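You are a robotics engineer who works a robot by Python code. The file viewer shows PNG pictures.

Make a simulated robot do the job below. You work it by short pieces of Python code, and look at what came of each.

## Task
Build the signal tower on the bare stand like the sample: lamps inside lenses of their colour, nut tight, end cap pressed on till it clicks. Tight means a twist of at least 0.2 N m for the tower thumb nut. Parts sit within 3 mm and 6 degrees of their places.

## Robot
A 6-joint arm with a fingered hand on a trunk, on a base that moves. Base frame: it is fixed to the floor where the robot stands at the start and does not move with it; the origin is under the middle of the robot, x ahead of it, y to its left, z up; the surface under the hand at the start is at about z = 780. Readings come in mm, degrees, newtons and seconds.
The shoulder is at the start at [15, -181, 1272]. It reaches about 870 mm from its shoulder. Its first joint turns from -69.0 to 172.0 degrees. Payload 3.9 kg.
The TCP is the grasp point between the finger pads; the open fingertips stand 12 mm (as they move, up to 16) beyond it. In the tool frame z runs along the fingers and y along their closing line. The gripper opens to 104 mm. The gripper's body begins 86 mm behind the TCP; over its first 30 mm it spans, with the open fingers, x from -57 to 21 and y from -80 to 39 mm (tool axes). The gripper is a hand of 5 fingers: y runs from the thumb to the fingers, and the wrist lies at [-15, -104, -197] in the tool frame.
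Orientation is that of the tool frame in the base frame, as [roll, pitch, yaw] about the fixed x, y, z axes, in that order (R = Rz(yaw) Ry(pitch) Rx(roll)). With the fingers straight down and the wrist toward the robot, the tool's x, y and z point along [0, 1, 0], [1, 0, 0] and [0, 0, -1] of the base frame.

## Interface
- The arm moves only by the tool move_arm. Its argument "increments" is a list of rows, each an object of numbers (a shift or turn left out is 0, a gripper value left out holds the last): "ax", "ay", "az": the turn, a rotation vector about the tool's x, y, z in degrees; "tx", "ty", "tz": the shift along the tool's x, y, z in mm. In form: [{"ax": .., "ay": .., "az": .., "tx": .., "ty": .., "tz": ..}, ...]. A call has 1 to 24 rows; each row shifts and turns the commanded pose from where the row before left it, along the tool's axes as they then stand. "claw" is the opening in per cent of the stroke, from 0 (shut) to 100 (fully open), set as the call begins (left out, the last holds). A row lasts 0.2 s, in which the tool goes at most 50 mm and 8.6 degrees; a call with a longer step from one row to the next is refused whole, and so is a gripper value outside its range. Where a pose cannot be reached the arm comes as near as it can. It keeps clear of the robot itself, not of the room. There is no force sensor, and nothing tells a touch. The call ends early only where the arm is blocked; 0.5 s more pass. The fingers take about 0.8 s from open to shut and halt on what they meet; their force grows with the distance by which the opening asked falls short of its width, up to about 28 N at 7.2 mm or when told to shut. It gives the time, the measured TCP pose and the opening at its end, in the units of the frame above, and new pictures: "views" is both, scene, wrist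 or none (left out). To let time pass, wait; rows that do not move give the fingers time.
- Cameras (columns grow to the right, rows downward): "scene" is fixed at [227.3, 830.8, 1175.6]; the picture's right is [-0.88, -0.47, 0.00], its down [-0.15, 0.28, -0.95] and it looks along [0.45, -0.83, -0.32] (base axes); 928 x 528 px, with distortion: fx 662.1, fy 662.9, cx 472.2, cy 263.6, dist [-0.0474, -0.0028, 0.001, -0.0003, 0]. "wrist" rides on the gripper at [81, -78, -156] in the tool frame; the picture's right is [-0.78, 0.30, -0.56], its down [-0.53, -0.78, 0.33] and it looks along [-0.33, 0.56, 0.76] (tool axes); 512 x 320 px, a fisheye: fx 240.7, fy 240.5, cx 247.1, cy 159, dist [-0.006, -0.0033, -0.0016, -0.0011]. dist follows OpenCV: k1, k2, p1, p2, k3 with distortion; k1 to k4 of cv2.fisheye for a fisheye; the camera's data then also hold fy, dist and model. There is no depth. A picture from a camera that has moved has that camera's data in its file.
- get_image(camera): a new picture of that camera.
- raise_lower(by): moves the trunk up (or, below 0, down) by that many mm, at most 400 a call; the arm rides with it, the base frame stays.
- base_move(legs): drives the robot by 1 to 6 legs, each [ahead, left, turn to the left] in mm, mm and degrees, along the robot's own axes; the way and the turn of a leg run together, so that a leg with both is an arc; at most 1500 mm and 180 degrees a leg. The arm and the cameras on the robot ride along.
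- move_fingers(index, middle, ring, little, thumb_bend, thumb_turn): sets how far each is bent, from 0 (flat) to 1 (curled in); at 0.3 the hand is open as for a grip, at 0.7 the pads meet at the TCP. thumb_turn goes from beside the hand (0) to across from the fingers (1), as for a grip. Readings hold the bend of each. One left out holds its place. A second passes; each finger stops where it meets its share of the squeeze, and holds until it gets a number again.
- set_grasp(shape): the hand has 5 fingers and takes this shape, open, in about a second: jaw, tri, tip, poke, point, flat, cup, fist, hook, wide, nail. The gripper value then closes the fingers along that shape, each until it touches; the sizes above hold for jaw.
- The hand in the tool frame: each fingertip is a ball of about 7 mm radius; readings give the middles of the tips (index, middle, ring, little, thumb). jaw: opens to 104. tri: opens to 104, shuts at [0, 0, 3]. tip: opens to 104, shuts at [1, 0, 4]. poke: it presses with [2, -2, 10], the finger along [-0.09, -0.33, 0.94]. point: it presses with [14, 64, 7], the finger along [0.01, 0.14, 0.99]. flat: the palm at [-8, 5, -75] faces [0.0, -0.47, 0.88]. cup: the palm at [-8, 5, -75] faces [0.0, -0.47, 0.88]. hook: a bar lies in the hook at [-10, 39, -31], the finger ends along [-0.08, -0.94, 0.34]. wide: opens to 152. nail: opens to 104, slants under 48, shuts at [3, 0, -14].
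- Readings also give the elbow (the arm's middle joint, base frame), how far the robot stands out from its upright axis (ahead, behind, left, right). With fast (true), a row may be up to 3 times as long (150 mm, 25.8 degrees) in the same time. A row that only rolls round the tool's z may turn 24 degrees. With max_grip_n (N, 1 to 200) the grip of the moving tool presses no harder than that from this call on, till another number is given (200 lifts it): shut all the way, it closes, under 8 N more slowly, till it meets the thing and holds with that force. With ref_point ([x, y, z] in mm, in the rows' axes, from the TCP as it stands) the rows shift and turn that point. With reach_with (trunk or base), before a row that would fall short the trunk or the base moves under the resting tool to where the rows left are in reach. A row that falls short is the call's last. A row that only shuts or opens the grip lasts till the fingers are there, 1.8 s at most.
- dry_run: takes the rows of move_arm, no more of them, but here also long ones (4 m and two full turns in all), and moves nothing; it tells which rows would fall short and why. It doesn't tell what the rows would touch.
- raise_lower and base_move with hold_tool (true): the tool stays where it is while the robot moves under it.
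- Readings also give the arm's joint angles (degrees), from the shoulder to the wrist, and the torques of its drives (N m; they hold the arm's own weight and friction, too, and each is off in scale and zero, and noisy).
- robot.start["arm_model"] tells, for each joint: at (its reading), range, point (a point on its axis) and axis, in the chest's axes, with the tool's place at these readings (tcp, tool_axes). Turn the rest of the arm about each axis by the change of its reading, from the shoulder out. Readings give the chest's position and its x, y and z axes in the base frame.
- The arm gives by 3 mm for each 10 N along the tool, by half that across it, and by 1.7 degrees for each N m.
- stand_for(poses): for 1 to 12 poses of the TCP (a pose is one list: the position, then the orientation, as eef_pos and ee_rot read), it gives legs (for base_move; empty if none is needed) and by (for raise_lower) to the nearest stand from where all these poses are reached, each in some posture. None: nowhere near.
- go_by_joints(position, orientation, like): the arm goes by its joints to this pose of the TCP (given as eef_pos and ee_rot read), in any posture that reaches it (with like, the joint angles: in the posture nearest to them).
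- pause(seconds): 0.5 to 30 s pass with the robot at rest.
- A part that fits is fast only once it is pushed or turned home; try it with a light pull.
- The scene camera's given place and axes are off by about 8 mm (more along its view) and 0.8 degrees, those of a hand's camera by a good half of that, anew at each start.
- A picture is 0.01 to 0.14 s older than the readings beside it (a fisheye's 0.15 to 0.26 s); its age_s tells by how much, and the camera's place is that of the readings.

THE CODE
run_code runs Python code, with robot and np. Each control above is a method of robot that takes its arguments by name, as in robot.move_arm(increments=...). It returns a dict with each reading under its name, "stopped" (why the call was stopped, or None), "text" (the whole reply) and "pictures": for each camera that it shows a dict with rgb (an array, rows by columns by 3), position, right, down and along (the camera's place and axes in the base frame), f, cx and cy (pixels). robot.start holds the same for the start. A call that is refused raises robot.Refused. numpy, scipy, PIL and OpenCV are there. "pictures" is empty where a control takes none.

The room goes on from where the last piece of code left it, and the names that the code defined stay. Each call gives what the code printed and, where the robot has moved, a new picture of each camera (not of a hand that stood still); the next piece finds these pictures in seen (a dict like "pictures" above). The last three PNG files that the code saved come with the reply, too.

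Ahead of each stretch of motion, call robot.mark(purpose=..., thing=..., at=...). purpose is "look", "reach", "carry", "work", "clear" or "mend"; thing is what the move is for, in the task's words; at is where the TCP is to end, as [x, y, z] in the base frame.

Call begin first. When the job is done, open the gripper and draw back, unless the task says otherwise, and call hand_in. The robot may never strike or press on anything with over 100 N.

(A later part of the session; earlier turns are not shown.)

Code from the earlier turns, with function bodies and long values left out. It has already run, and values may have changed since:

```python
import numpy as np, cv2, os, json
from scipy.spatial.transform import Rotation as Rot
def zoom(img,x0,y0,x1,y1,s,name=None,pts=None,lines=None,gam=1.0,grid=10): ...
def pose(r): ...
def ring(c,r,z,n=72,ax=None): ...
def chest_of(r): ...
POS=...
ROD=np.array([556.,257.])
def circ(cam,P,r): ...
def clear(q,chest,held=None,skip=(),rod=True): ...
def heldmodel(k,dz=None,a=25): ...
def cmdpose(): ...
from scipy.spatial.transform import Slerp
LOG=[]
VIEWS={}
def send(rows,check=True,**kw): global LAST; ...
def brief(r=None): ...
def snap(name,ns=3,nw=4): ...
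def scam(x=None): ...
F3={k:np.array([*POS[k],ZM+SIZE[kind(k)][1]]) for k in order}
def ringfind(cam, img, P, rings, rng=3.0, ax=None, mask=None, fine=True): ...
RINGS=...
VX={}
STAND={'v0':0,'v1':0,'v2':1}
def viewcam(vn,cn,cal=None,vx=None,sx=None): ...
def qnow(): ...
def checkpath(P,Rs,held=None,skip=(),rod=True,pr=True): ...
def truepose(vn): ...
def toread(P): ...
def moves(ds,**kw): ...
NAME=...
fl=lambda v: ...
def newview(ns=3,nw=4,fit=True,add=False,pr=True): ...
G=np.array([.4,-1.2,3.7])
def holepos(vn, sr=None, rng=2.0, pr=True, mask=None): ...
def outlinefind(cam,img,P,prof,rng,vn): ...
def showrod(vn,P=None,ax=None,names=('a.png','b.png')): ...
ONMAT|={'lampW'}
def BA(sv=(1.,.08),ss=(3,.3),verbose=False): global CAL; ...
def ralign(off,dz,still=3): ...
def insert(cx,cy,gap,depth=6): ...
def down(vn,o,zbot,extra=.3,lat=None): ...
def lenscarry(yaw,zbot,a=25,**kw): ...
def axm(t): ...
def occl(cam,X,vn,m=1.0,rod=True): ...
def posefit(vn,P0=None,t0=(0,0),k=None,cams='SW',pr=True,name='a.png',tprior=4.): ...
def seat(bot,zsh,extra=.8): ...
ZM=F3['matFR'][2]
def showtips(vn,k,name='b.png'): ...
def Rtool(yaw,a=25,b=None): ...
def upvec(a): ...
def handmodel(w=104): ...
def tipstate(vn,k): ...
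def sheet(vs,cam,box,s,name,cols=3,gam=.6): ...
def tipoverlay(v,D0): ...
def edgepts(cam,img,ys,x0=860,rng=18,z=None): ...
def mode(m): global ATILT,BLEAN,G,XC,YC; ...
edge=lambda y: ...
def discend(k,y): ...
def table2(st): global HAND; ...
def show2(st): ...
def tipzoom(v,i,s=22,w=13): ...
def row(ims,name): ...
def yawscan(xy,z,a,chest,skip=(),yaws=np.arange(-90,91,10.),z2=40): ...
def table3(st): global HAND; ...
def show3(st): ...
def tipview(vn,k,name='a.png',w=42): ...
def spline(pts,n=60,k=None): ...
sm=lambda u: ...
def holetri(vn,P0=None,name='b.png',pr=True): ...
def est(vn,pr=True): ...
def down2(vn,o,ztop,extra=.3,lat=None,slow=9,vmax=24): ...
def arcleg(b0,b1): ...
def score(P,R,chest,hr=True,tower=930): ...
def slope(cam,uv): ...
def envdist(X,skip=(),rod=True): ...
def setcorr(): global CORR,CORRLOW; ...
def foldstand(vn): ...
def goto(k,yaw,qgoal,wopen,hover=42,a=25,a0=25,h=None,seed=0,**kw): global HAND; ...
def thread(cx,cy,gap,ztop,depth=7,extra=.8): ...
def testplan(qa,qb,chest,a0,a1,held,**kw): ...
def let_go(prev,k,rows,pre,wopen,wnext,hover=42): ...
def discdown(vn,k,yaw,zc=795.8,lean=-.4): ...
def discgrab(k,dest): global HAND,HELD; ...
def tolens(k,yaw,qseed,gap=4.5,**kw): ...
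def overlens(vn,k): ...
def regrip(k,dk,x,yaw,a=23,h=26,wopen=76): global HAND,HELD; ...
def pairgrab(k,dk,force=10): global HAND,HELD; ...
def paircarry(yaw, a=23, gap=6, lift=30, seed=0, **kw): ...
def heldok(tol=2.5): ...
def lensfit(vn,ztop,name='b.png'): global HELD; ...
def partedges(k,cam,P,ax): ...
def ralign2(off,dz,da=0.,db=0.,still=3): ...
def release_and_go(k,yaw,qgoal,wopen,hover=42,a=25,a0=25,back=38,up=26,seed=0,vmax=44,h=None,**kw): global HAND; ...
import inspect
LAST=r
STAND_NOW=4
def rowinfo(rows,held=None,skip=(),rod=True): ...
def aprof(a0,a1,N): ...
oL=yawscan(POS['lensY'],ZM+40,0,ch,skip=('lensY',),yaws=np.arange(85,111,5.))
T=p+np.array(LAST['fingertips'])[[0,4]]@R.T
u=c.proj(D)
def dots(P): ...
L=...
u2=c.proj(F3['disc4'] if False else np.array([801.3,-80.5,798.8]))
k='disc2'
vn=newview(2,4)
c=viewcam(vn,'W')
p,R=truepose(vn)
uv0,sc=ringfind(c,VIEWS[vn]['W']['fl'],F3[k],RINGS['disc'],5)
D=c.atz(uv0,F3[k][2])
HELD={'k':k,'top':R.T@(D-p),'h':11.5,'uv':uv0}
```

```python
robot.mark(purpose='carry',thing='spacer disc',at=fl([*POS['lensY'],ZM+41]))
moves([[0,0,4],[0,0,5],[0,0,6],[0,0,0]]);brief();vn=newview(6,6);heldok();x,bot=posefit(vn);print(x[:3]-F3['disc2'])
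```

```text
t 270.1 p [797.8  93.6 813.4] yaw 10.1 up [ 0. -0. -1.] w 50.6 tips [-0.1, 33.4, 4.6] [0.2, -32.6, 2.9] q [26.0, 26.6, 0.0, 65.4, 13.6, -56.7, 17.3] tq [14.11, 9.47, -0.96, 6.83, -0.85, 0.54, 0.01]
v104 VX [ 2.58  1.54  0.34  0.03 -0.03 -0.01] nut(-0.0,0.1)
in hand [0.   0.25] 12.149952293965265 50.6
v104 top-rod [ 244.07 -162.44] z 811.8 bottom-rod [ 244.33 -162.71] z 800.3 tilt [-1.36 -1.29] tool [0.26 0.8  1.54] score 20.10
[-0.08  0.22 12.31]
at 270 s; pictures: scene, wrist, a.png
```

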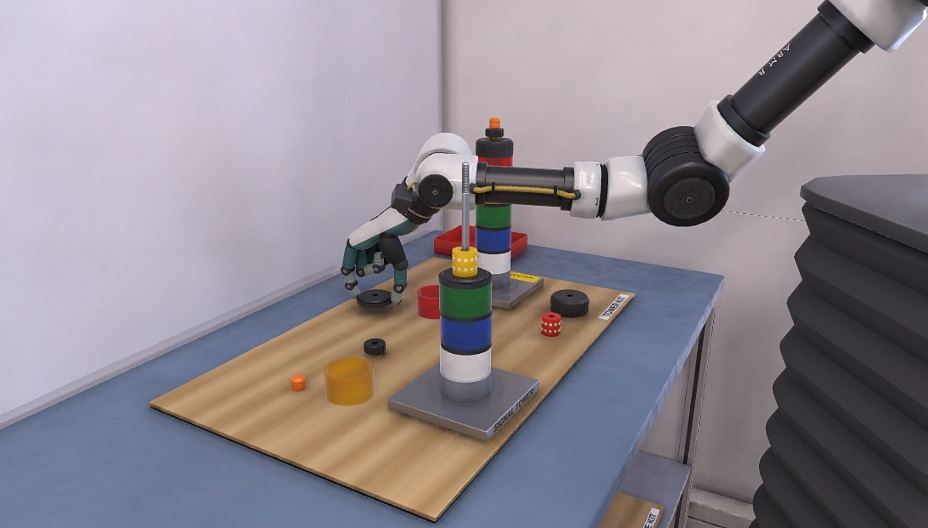

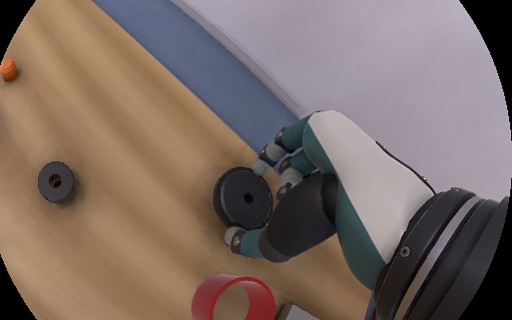

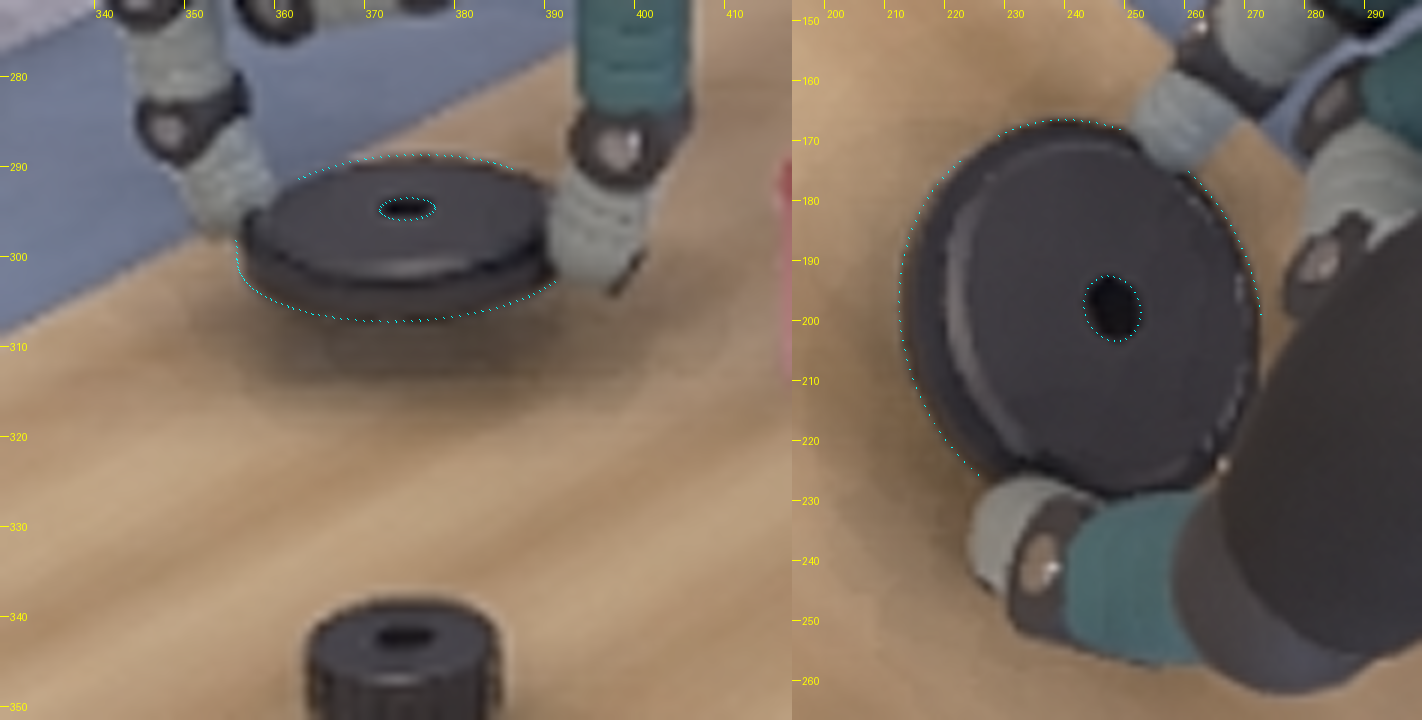

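```python
HELD['top']=truepose(vn)[1].T@(x[:3]-truepose(vn)[0])
rows=tolens('lensY',99,oL[100.][0],gap=5,ma=48,mh=30);rowinfo(rows,heldmodel('disc2',8,0));print(robot.dry_run(increments=rows[:24])['text'][:40])
```

```text
transit {'arm': 35, 'hand': 19, 'own': 131, 'sv': 71, 'jm': 25, 'L': 251, 'turn': 89} 6208
rows 17 ikerr 0.2 {'arm': 34, 'hand': 4, 'own': 130, 'sv': 67, 'jm': 26, 'L': 269, 'turn': 89} max dq [2. 2. 0. 2. 4. 4. 7.]
rows 12 ikerr 0.0 {'arm': 45, 'hand': 25, 'own': 131, 'sv': 75, 'jm': 27, 'L': 217, 'turn': 78} max dq [2. 2. 0. 2. 4. 4. 7.]
[[797.0, 92.0, 821.0, 10.0], [791.0, 110.0, 832.0, 17.0], [777.0, 145.0, 839.0, 30.0], [758.0, 181.0, 846.0, 45.0], [738.0, 216.0, 853.0, 60.0], [719.0, 249.0, 861.0, 75.0], [696.0, 282.0, 863.0, 89.0], [680.0, 305.0, 855.0, 98.0], [679.0, 307.0, 838.0, 99.0]]
rows 20 ikerr 0.2 {'arm': 34, 'hand': 4, 'own': 130, 'sv': 67, 'jm': 26, 'L': 269, 'turn': 89} max dq [2. 2. 0. 2. 4. 4. 7.]
[797.  92. 821.] 10 [ 26.  27.   0.  67.  14. -58.  18.] arm 49(17) hand 19(39) sv 88
[796.  98. 828.] 12 [ 26.  27.   0.  69.  15. -59.  16.] arm 51(17) hand 20(39) sv 89
[791. 110. 832.] 17 [ 26.  27.   0.  70.  18. -60.  11.] arm 55(17) hand 25(39) sv 89
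[785. 126. 836.] 23 [ 26.  27.   0.  72.  21. -61.   5.] arm 61(17) hand 33(39) sv 89
[777. 145. 839.] 30 [ 26.  26.   0.  74.  25. -63.  -2.] arm 68(17) hand 37(47) sv 89
[767. 163. 843.] 38 [ 27.  26.   0.  75.  29. -65. -10.] arm 76(17) hand 41(47) sv 89
[758. 181. 846.] 45 [ 27.  25.   0.  75.  33. -67. -17.] arm 85(17) hand 32(41) sv 89
[748. 198. 849.] 53 [ 29.  24.   0.  76.  37. -70. -24.] arm 92(15) hand 30(41) sv 88
[738. 216. 853.] 60 [ 30.  23.   0.  75.  40. -73. -31.] arm 86(15) hand 33(48) sv 87
[729. 233. 857.] 67 [ 32.  22.   0.  74.  42. -76. -38.] arm 80(15) hand 37(47) sv 85
[719. 249. 861.] 75 [ 34.  21.   0.  73.  44. -80. -44.] arm 75(15) hand 33(42) sv 83
[707. 266. 864.] 82 [ 36.  19.   0.  72.  45. -83. -50.] arm 68(14) hand 29(42) sv 81
[696. 282. 863.] 89 [ 38.  17.   0.  70.  46. -86. -56.] arm 56(13) hand 28(41) sv 78
[687. 295. 859.] 94 [ 39.  15.   0.  67.  46. -88. -61.] arm 45(13) hand 24(48) sv 74
[680. 305. 855.] 98 [ 40.  14.   0.  65.  46. -89. -64.] arm 36(13) hand 20(47) sv 71
[679. 307. 847.] 99 [ 40.  13.   0.  63.  45. -89. -66.] arm 34(13) hand 12(47) sv 69
[679. 307. 838.] 99 [ 40.  13.   0.  62.  45. -87. -67.] arm 33(13) hand 3(47) sv 67
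every row is in reach
fingertips at the
at 270 s; pictures: scene, wrist
```

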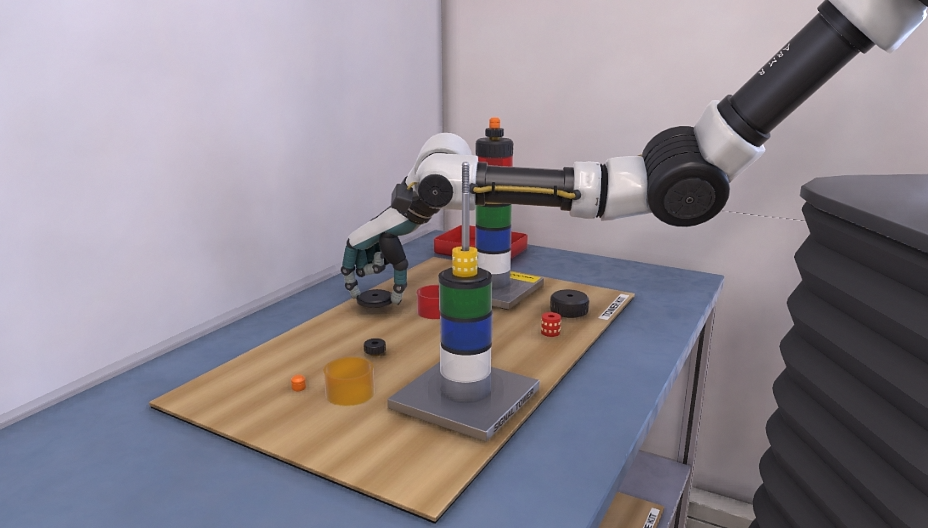

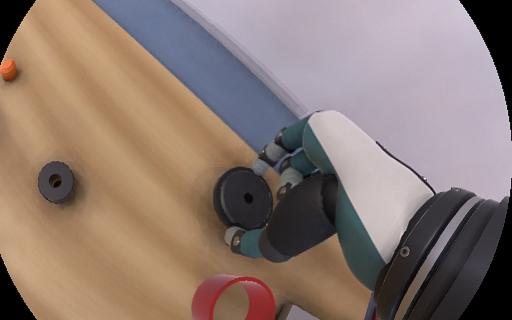

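```python
send(rows,check=False);brief();vn=newview(6,6);heldok();x,bot=posefit(vn);print('disc-lens',x[:3]-F3['lensY'],'bot',bot-F3['lensY'])
```

```text
t 274.1 p [678.5 305.1 840.9] yaw 99.0 up [ 0.    0.01 -1.  ] w 50.7 tips [-0.1, 33.4, 4.6] [0.2, -32.6, 2.9] q [40.0, 13.4, 0.0, 62.5, 45.3, -87.6, -66.8] tq [17.9, 2.94, -0.91, 6.91, -0.05, 0.24, 0.09]
v105 VX [-0.51 -0.46  0.54 -0.01  0.01  0.03] stc1(0.0,-0.3) stc2(0.1,0.4)
in hand [-0.51  0.5 ] 12.294665748536659 50.7
v105 top-rod [121.37  48.98] z 839.3 bottom-rod [121.67  49.26] z 827.8 tilt [ 1.38 -1.48] tool [0.32 0.71 1.55] score 25.52
disc-lens [-1.42 -1.98 18.84] bot [-1.12 -1.7   7.35]
at 274 s; pictures: scene, wrist, a.png
```

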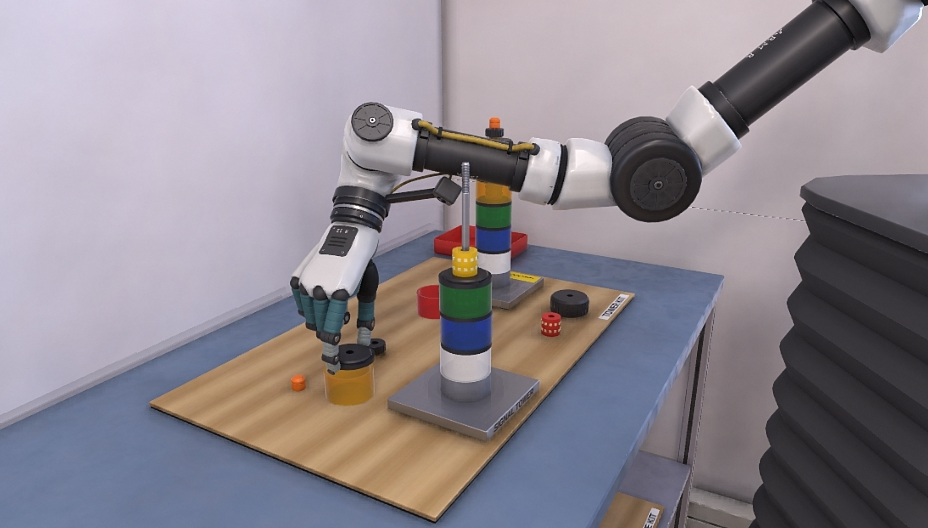

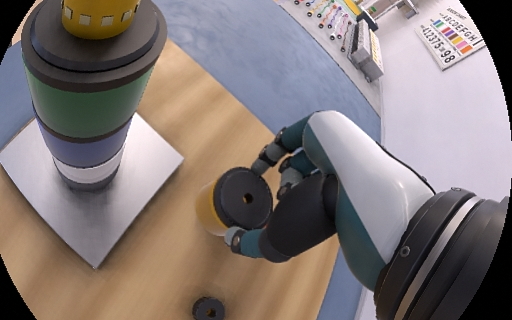

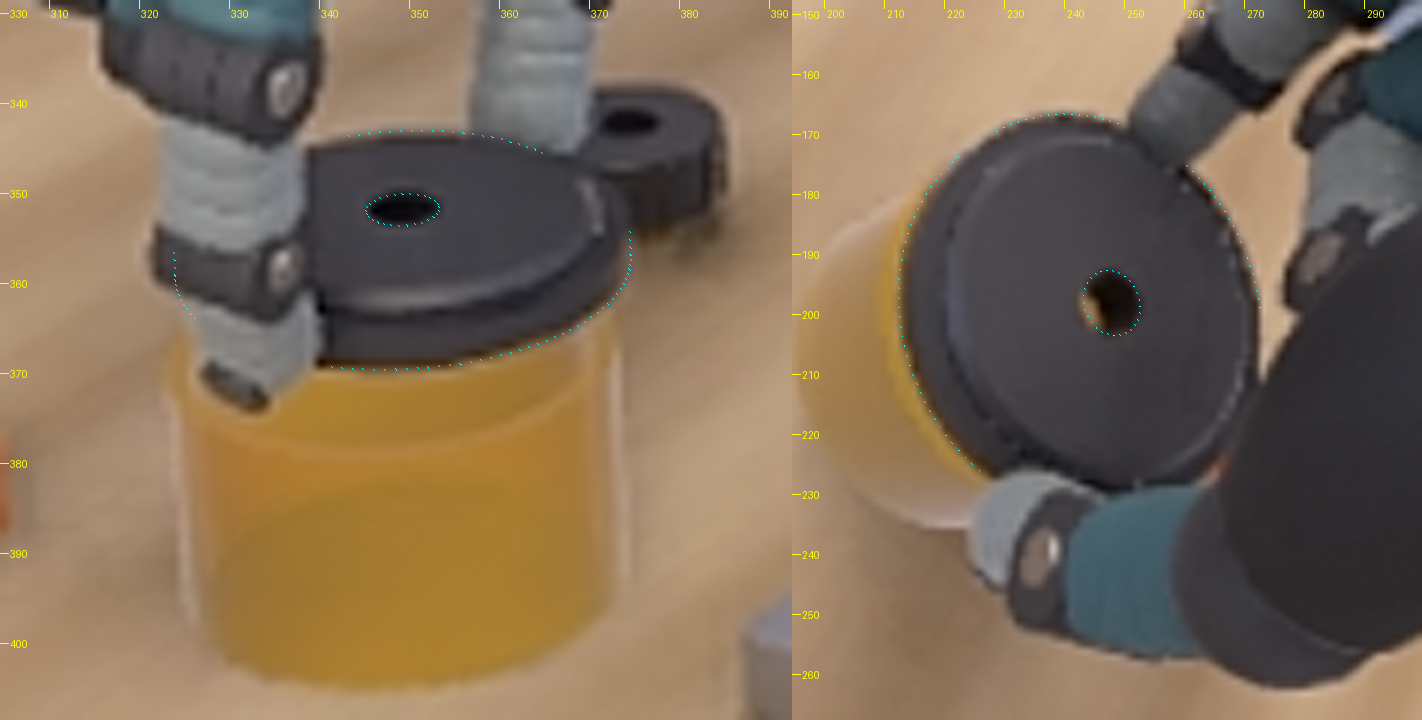

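```python
cm=moves([[.5,.7,-2.4],[.2,.3,-2.4],[0,0,0],[0,0,0]]);brief()
vn=newview(6,6);x,bot=posefit(vn);print('disc-lens',x[:3]-F3['lensY'],'bot',bot-F3['lensY'],'true-cmd',truepose(vn)[0]-cm)
```

```text
t 275.0 p [680.1 306.1 835.7] yaw 99.0 up [ 0.    0.01 -1.  ] w 50.7 tips [-0.1, 33.4, 4.6] [0.2, -32.6, 2.9] q [40.6, 13.2, 0.0, 60.6, 45.1, -86.7, -67.7] tq [17.4, 2.81, -0.9, 6.97, -0.05, 0.29, 0.01]
v106 VX [ 0.02 -0.13  1.08  0.01 -0.    0.01] stc1(0.1,-0.2) stc2(-0.1,0.3)
v106 top-rod [122.97  50.35] z 834.3 bottom-rod [123.18  50.73] z 822.8 tilt [ 1.89 -1.07] tool [0.13 0.79 1.73] score 25.69
disc-lens [ 0.18 -0.61 13.91] bot [ 0.4  -0.23  2.41] true-cmd [-1.92 -0.95  2.53]
at 275 s; pictures: scene, wrist, a.png
```

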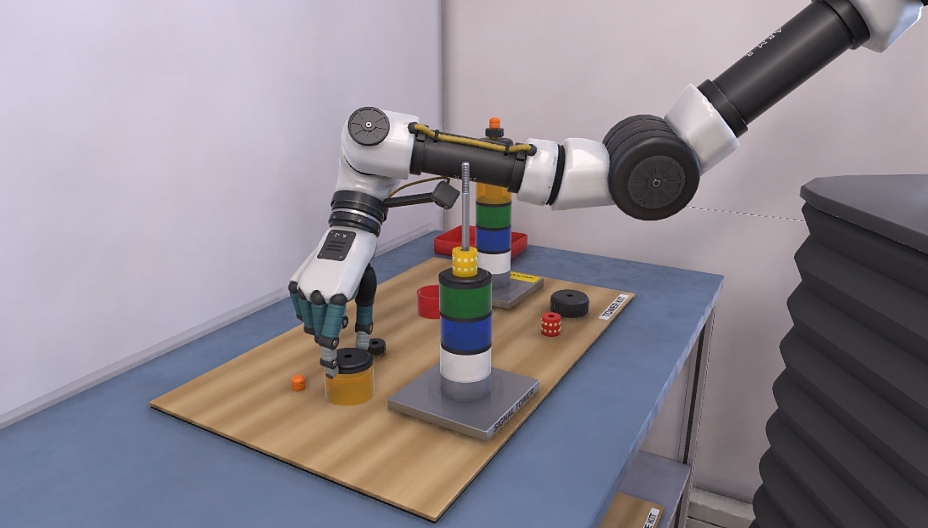

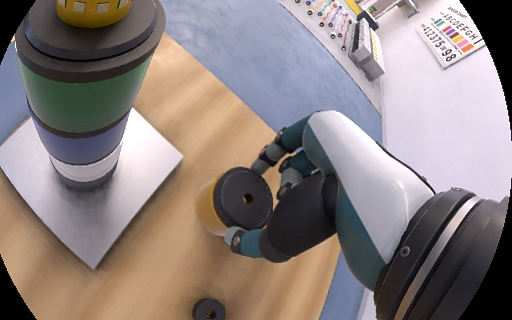

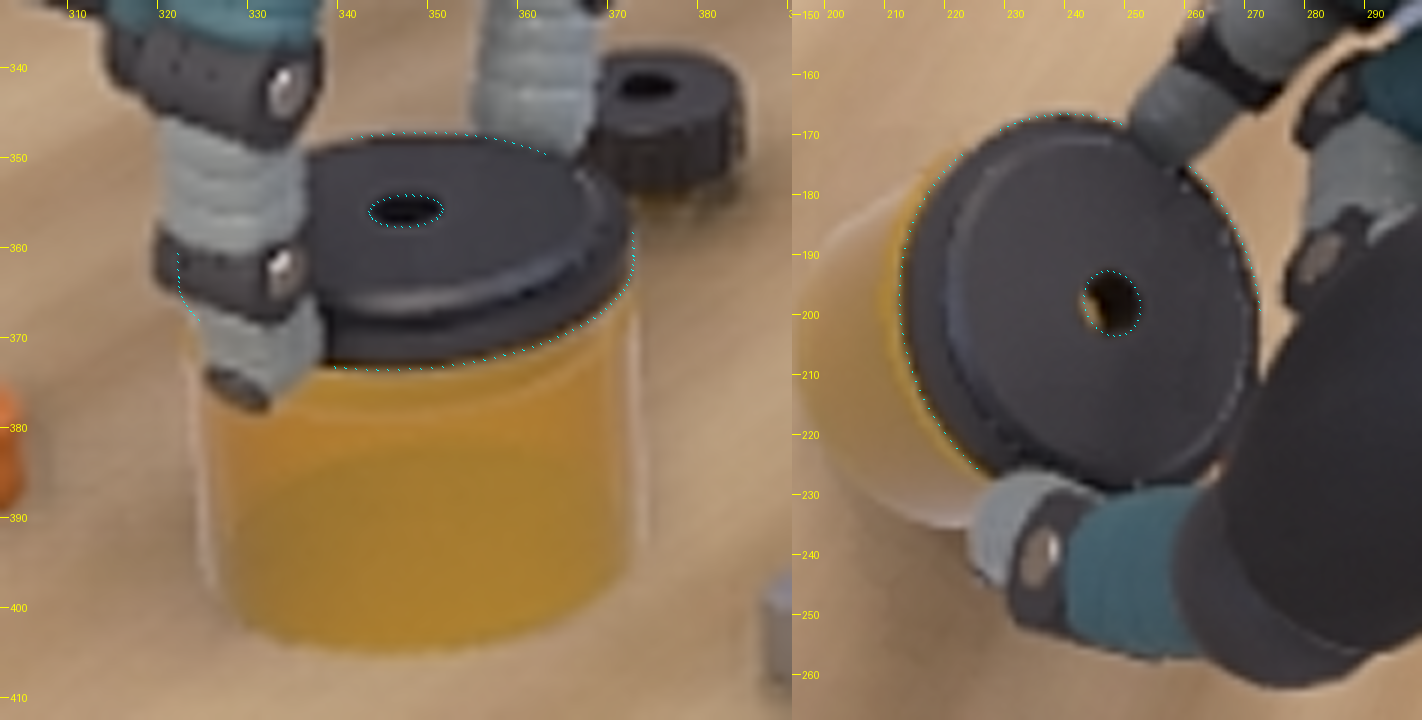

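```python
cm=moves([[-.15,.1,-2.2],[0,0,-2.4],[0,0,-2.3],[0,0,0],[0,0,0]]);brief()
vn=newview(6,6);x,bot=posefit(vn);print('disc-lens',x[:3]-F3['lensY'],'bot',bot-F3['lensY'])
ch=chest_of(LAST);HAND=handmodel(76);o=yawscan(POS['lensY'],ZM+26,23,ch,skip=('lensY',),yaws=np.arange(55,81,5.))
# test the turn of the hand
pc,Rc=cmdpose()
for yw in (62.,68.):
    Rt=Rtool(yw,23,-.4);g0=pc+Rc@G;g1=toread([*x[:2],ZM+25.4]);t=np.linspace(0,1,8)
    Rs=Slerp([0,1],Rot.from_matrix([Rc,Rt]))(t).as_matrix();P=g0+np.outer(t,g1-g0)-Rs@G;Q=checkpath(P,Rs,skip=('lensY',));cl=clear(Q,ch,skip=('lensY',));print(cl[2].min(1).round(),cl[3].min(1).round(),cl[3].argmin(1),cl[5].round())
```

```text
t 276.7 p [679.4 308.2 827.8] yaw 99.0 up [ 0.    0.01 -1.  ] w 50.6 tips [-0.1, 33.4, 4.6] [0.2, -32.6, 2.9] q [40.9, 12.9, 0.0, 58.6, 44.8, -85.4, -68.8] tq [15.43, 2.48, -1.05, 5.78, -0.01, 0.09, 0.07]
v107 VX [ 0.91 -0.57  0.86 -0.01 -0.02  0.02] stc1(-0.0,-0.4) stc2(-0.0,0.2)
v107 top-rod [123.66  52.47] z 828.3 bottom-rod [123.8  52.6] z 816.8 tilt [ 0.65 -0.7 ] tool [0.22 1.06 1.24] score 26.66
disc-lens [0.87 1.52 7.83] bot [ 1.01  1.65 -3.66]
55.0 [ 34.  16.   0.  64.  49. -73. -22.] {'arm': 52, 'hand': 19, 'own': 121, 'sv': 70, 'jm': 37, 'tall': 40}
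60.0 [ 37.  16.   0.  59.  51. -75. -28.] {'arm': 59, 'hand': 19, 'own': 129, 'sv': 62, 'jm': 35, 'tall': 46}
65.0 [ 41.  16.   0.  53.  52. -77. -35.] {'arm': 60, 'hand': 19, 'own': 138, 'sv': 52, 'jm': 33, 'tall': 53}
70.0 [ 45.  16.   0.  46.  53. -79. -42.] {'arm': 60, 'hand': 19, 'own': 146, 'sv': 40, 'jm': 30, 'tall': 60}
75.0 [ 51.  15.   0.  35.  53. -80. -50.] {'arm': 57, 'hand': 19, 'own': 156, 'sv': 23, 'jm': 28, 'tall': 68}
rows 8 ikerr 0.0 {'arm': 33, 'hand': 18, 'own': 130, 'sv': 57, 'jm': 29, 'L': 11, 'turn': 37} max dq [1. 1. 0. 1. 1. 1. 6.]
[33. 37. 41. 46. 50. 54. 57. 60.] [28. 26. 24. 22. 21. 20. 19. 18.] [39 39 39 39 39 39 39 39] [64. 62. 61. 59. 58. 58. 57. 57.]
rows 8 ikerr 0.2 {'arm': 33, 'hand': 18, 'own': 130, 'sv': 44, 'jm': 29, 'L': 11, 'turn': 31} max dq [1. 0. 0. 2. 1. 1. 4.]
[33. 36. 40. 44. 49. 53. 56. 60.] [28. 26. 24. 23. 21. 20. 19. 18.] [39 39 39 39 39 39 39 39] [64. 61. 58. 54. 51. 49. 46. 44.]
at 277 s; pictures: scene, wrist, a.png
```

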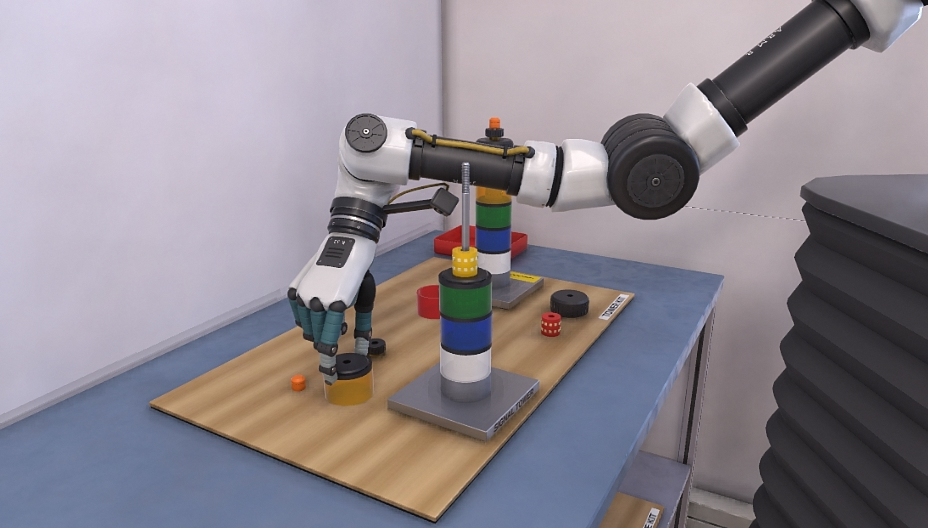

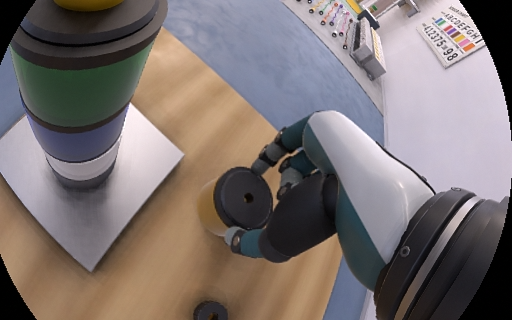

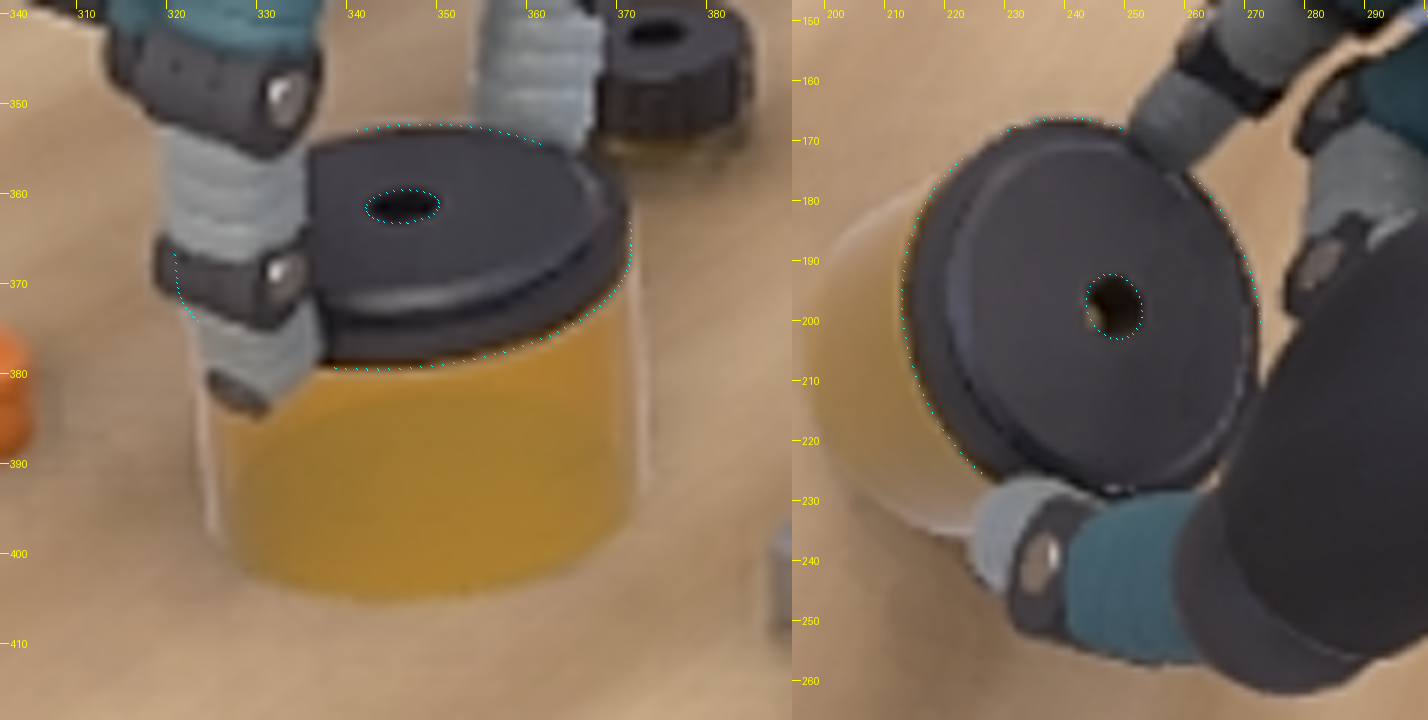

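```python
vn=regrip('lensY','disc2',x,62.)
```

```text
rows 7 ikerr 0.1 {'arm': 35, 'hand': 18, 'own': 131, 'sv': 57, 'jm': 30, 'L': 12, 'turn': 34} max dq [1. 1. 0. 1. 1. 2. 6.]
t 280.0 p [681.5 308.7 815.5] yaw 62.0 up [ 0.4   0.01 -0.92] w 77.2 tips [-1.4, 44.8, 4.2] [0.0, -46.6, 2.2] q [39.1, 16.1, 0.0, 54.9, 51.7, -75.1, -31.9] tq [17.43, 4.05, -0.96, 6.75, 0.06, 0.31, -0.05]
v108 VX [ 0.32  0.6  -0.76 -0.02 -0.05  0.02] stc2(-0.0,0.4) matFL(-0.1,-1.0)
tips h [23.4 25.2] G h 24.3 true-cmd [-0.31  0.52 -0.97] up [ 0.4   0.01 -0.92]
disc [677.65 309.65 827.8 ] G-disc [  0.96   0.22 -16.24] in tool [-0.69  0.65 -0.29]
at 280 s; pictures: scene, wrist, a.png
```

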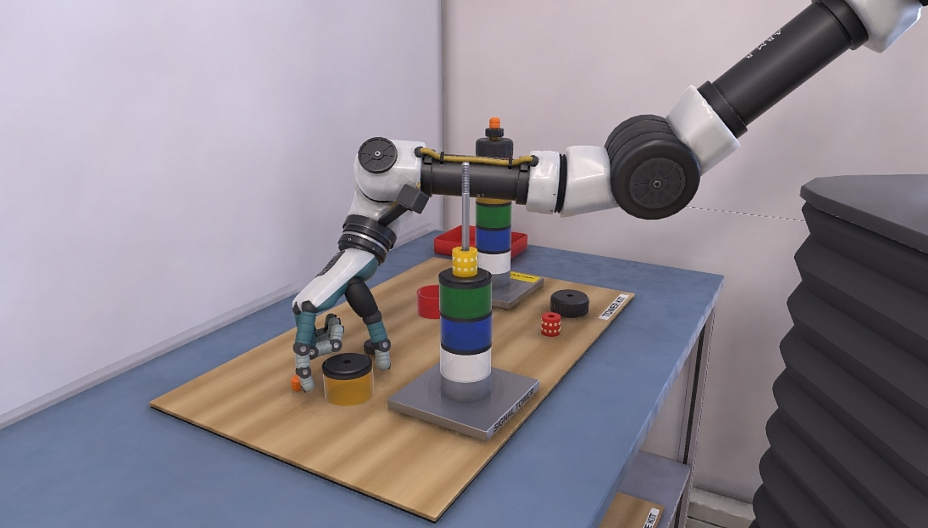

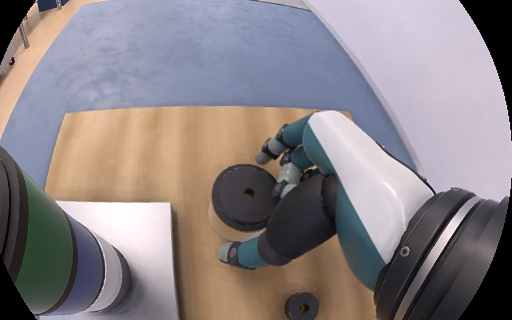

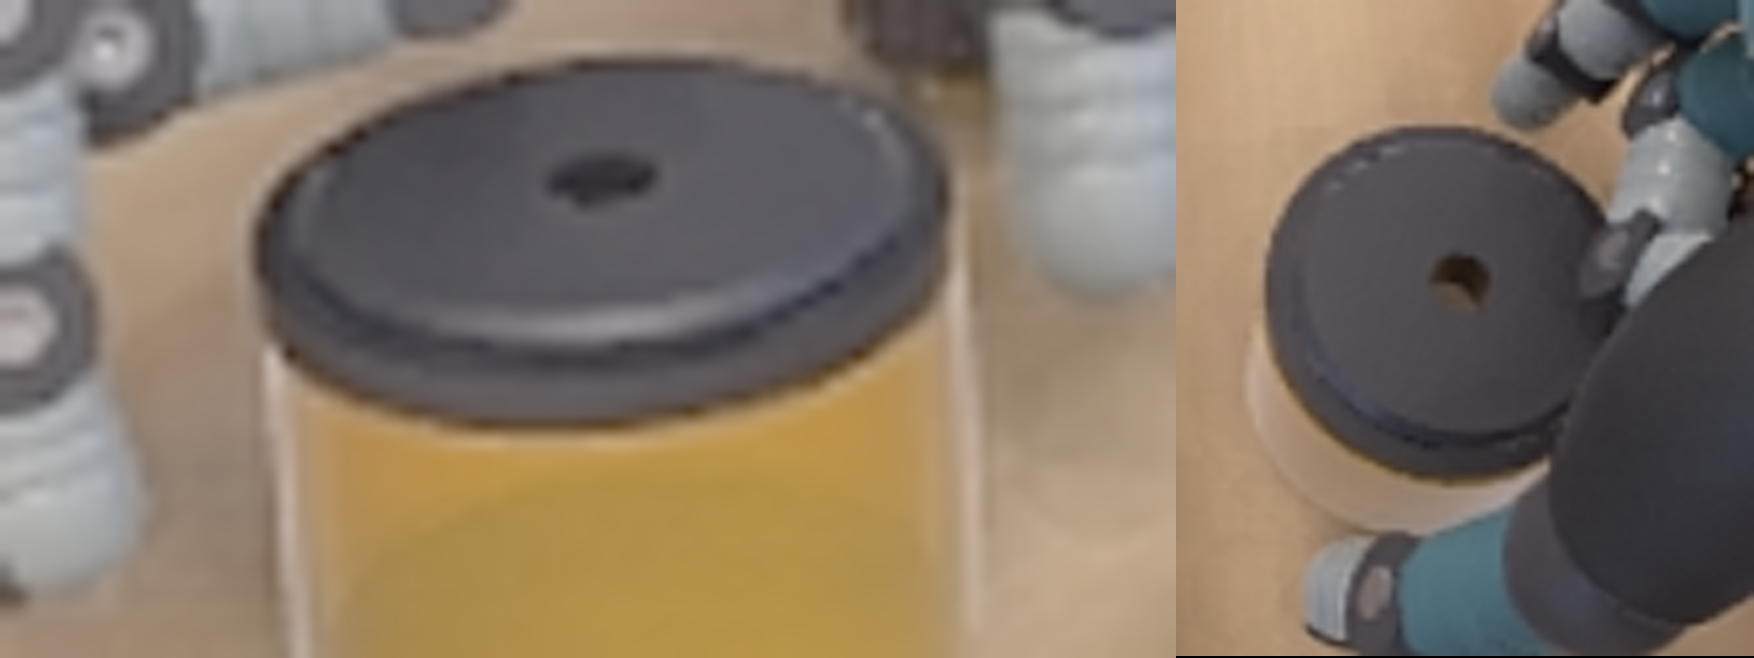

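```python
ATILT=23;vn=pairgrab('lensY','disc2');NAME['disc2']='yellow lens with its spacer disc'
rows=paircarry(58,ma=46,mh=28);rowinfo(rows,heldmodel('lensB',dz=26,a=23));print(len(rows),robot.dry_run(increments=rows[:24])['text'][:60])
```

```text
t 282.0 p [681.3 309.  815.6] yaw 62.2 up [ 0.4   0.01 -0.92] w 49.3 tips [0.0, 31.5, 4.1] [-0.1, -33.4, 2.8] q [39.1, 16.0, 0.0, 54.9, 51.7, -75.2, -32.0] tq [17.26, 4.3, -1.07, 6.81, 0.03, 0.22, 0.04]
v109 VX [ 0.37  0.47 -0.33 -0.01 -0.03  0.01] stc2(-0.0,0.3) matFL(-0.0,-0.3)
{'k': 'disc2', 'lens': 'lensY', 'top': array([  7.79,  -0.17, -10.25]), 'h': 11.5, 'uv': array([248.49, 191.13])}
tips h [24.4 25.2] G h 24.8 true-cmd [-0.65  0.5  -0.56] up [ 0.39  0.01 -0.92]
transit {'arm': 60, 'hand': 7, 'own': 133, 'sv': 55, 'jm': 11, 'L': 334, 'turn': 4} 3955
rows 15 ikerr 0.1 {'arm': 60, 'hand': 27, 'own': 133, 'sv': 55, 'jm': 12, 'L': 387, 'turn': 4} max dq [5. 4. 0. 8. 4. 4. 7.]
rows 7 ikerr 0.0 {'arm': 69, 'hand': 27, 'own': 135, 'sv': 66, 'jm': 12, 'L': 240, 'turn': 3} max dq [1. 4. 0. 8. 4. 4. 7.]
[[681.0, 310.0, 825.0, 62.0], [679.0, 307.0, 865.0, 62.0], [666.0, 295.0, 935.0, 62.0], [647.0, 282.0, 1014.0, 61.0], [618.0, 267.0, 1090.0, 59.0], [569.0, 256.0, 1105.0, 58.0], [558.0, 255.0, 1081.0, 58.0], [558.0, 255.0, 1060.0, 58.0]]
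rows 18 ikerr 0.1 {'arm': 60, 'hand': -10, 'own': 133, 'sv': 55, 'jm': 12, 'L': 387, 'turn': 4} max dq [5. 4. 0. 8. 4. 4. 7.]
[681. 310. 825.] 62 [ 38.  16.   0.  58.  52. -77. -30.] arm 59(13) hand 5(47) sv 60
[681. 310. 842.] 62 [ 38.  17.   0.  62.  51. -79. -27.] arm 60(13) hand 23(47) sv 65
[679. 307. 865.] 62 [ 37.  18.   0.  68.  52. -82. -24.] arm 63(13) hand 43(44) sv 72
[674. 302. 896.] 62 [ 35.  19.   0.  75.  53. -86. -19.] arm 69(14) hand 49(15) sv 81
[666. 295. 935.] 62 [ 35.  21.   0.  83.  55. -90. -13.] arm 84(14) hand 57(39) sv 88
[657. 289. 975.] 61 [ 35.  24.   0.  90.  57. -94.  -7.] arm 105(13) hand 49(48) sv 90
[ 647.  282. 1014.] 61 [ 35.  26.   0.  97.  60. -97.  -1.] arm 128(12) hand 55(48) sv 87
[ 634.  275. 1053.] 60 [  36.   29.    0.  102.   63. -100.    6.] arm 151(18) hand 47(48) sv 81
[ 618.  267. 1090.] 59 [  37.   32.    0.  108.   67. -103.   13.] arm 155(8) hand 30(48) sv 73
[ 593.  260. 1113.] 59 [  36.   36.    0.  116.   71. -103.   20.] arm 156(8) hand 26(48) sv 65
[ 569.  256. 1105.] 58 [  32.   38.    0.  122.   72. -100.   24.] arm 160(8) hand 18(48) sv 58
[ 558.  255. 1093.] 58 [ 28.  39.   0. 124.  72. -98.  24.] arm 164(8) hand 5(40) sv 55
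[ 558.  255. 1081.] 58 [ 26.  39.   0. 124.  71. -97.  23.] arm 156(18) hand -6(40) sv 55
[ 558.  255. 1069.] 58 [ 25.  38.   0. 124.  70. -96.  22.] arm 145(18) hand -9(40) sv 56
[ 558.  255. 1060.] 58 [ 23.  38.   0. 124.  69. -95.  21.] arm 138(18) hand -9(40) sv 56
18 every row is in reach
fingertips at the last pose, as now be
at 282 s; pictures: scene, wrist, a.png
```

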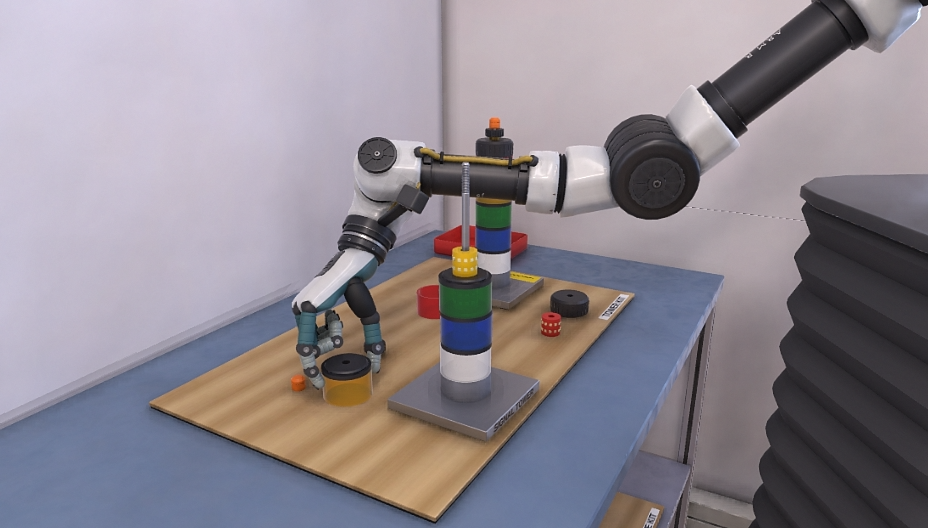

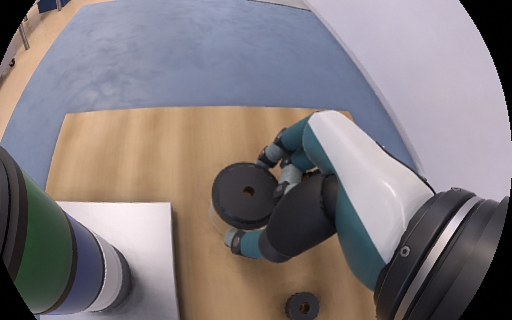

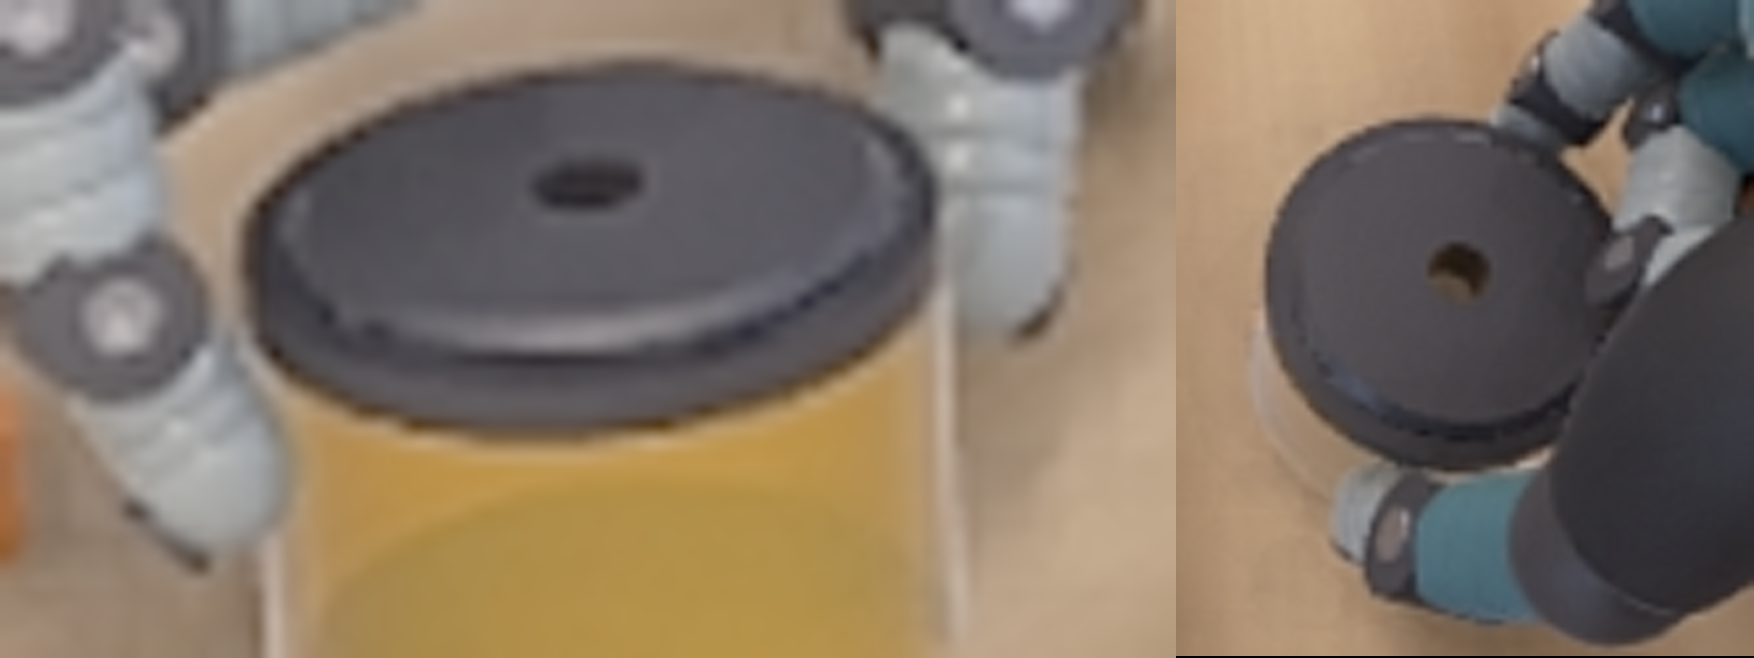

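```python
robot.mark(purpose='carry',thing=NAME['disc2'],at=fl([*ROD,963]))
send(rows,check=False);brief();vn=newview(4,4);heldok();Q=est(vn);o=Q-F3['rodtop'];print('OFFSET',o[:2],'gap %.1f'%(o[2]-HELD['h']),'cmd-true',cmdpose()[0]-truepose(vn)[0]);showrod(vn,Q)
```

```text
t 285.7 p [ 557.7  254.7 1058. ] yaw 58.0 up [ 0.39  0.01 -0.92] w 47.9 tips [0.2, 32.0, 4.6] [-0.1, -33.4, 2.8] q [23.6, 36.9, 0.0, 123.4, 68.0, -95.5, 20.6] tq [11.36, 6.94, -0.98, 4.38, -0.32, 0.7, 0.08]
v110 VX [ 1.13  0.39 -0.6   0.02 -0.05  0.02] nut(0.8,0.2) stc1(-0.2,-0.1) stc3(-0.3,0.0) stc4(-0.2,-0.1) matFL(-0.2,-0.1)
in hand [-4.4  -1.25] 12.339862197695794 47.9
v110 hole-rod [-0.78  0.68 16.75] res [-0.86  0.71 -1.31 -0.61] uv [247.64 188.53] [467.07 146.05] tool [  9.84   0.26 -10.58]
OFFSET [-0.78  0.68] gap 5.2 cmd-true [ 0.06 -0.21  1.68]
at 286 s; pictures: scene, wrist, b.png, a.png
```

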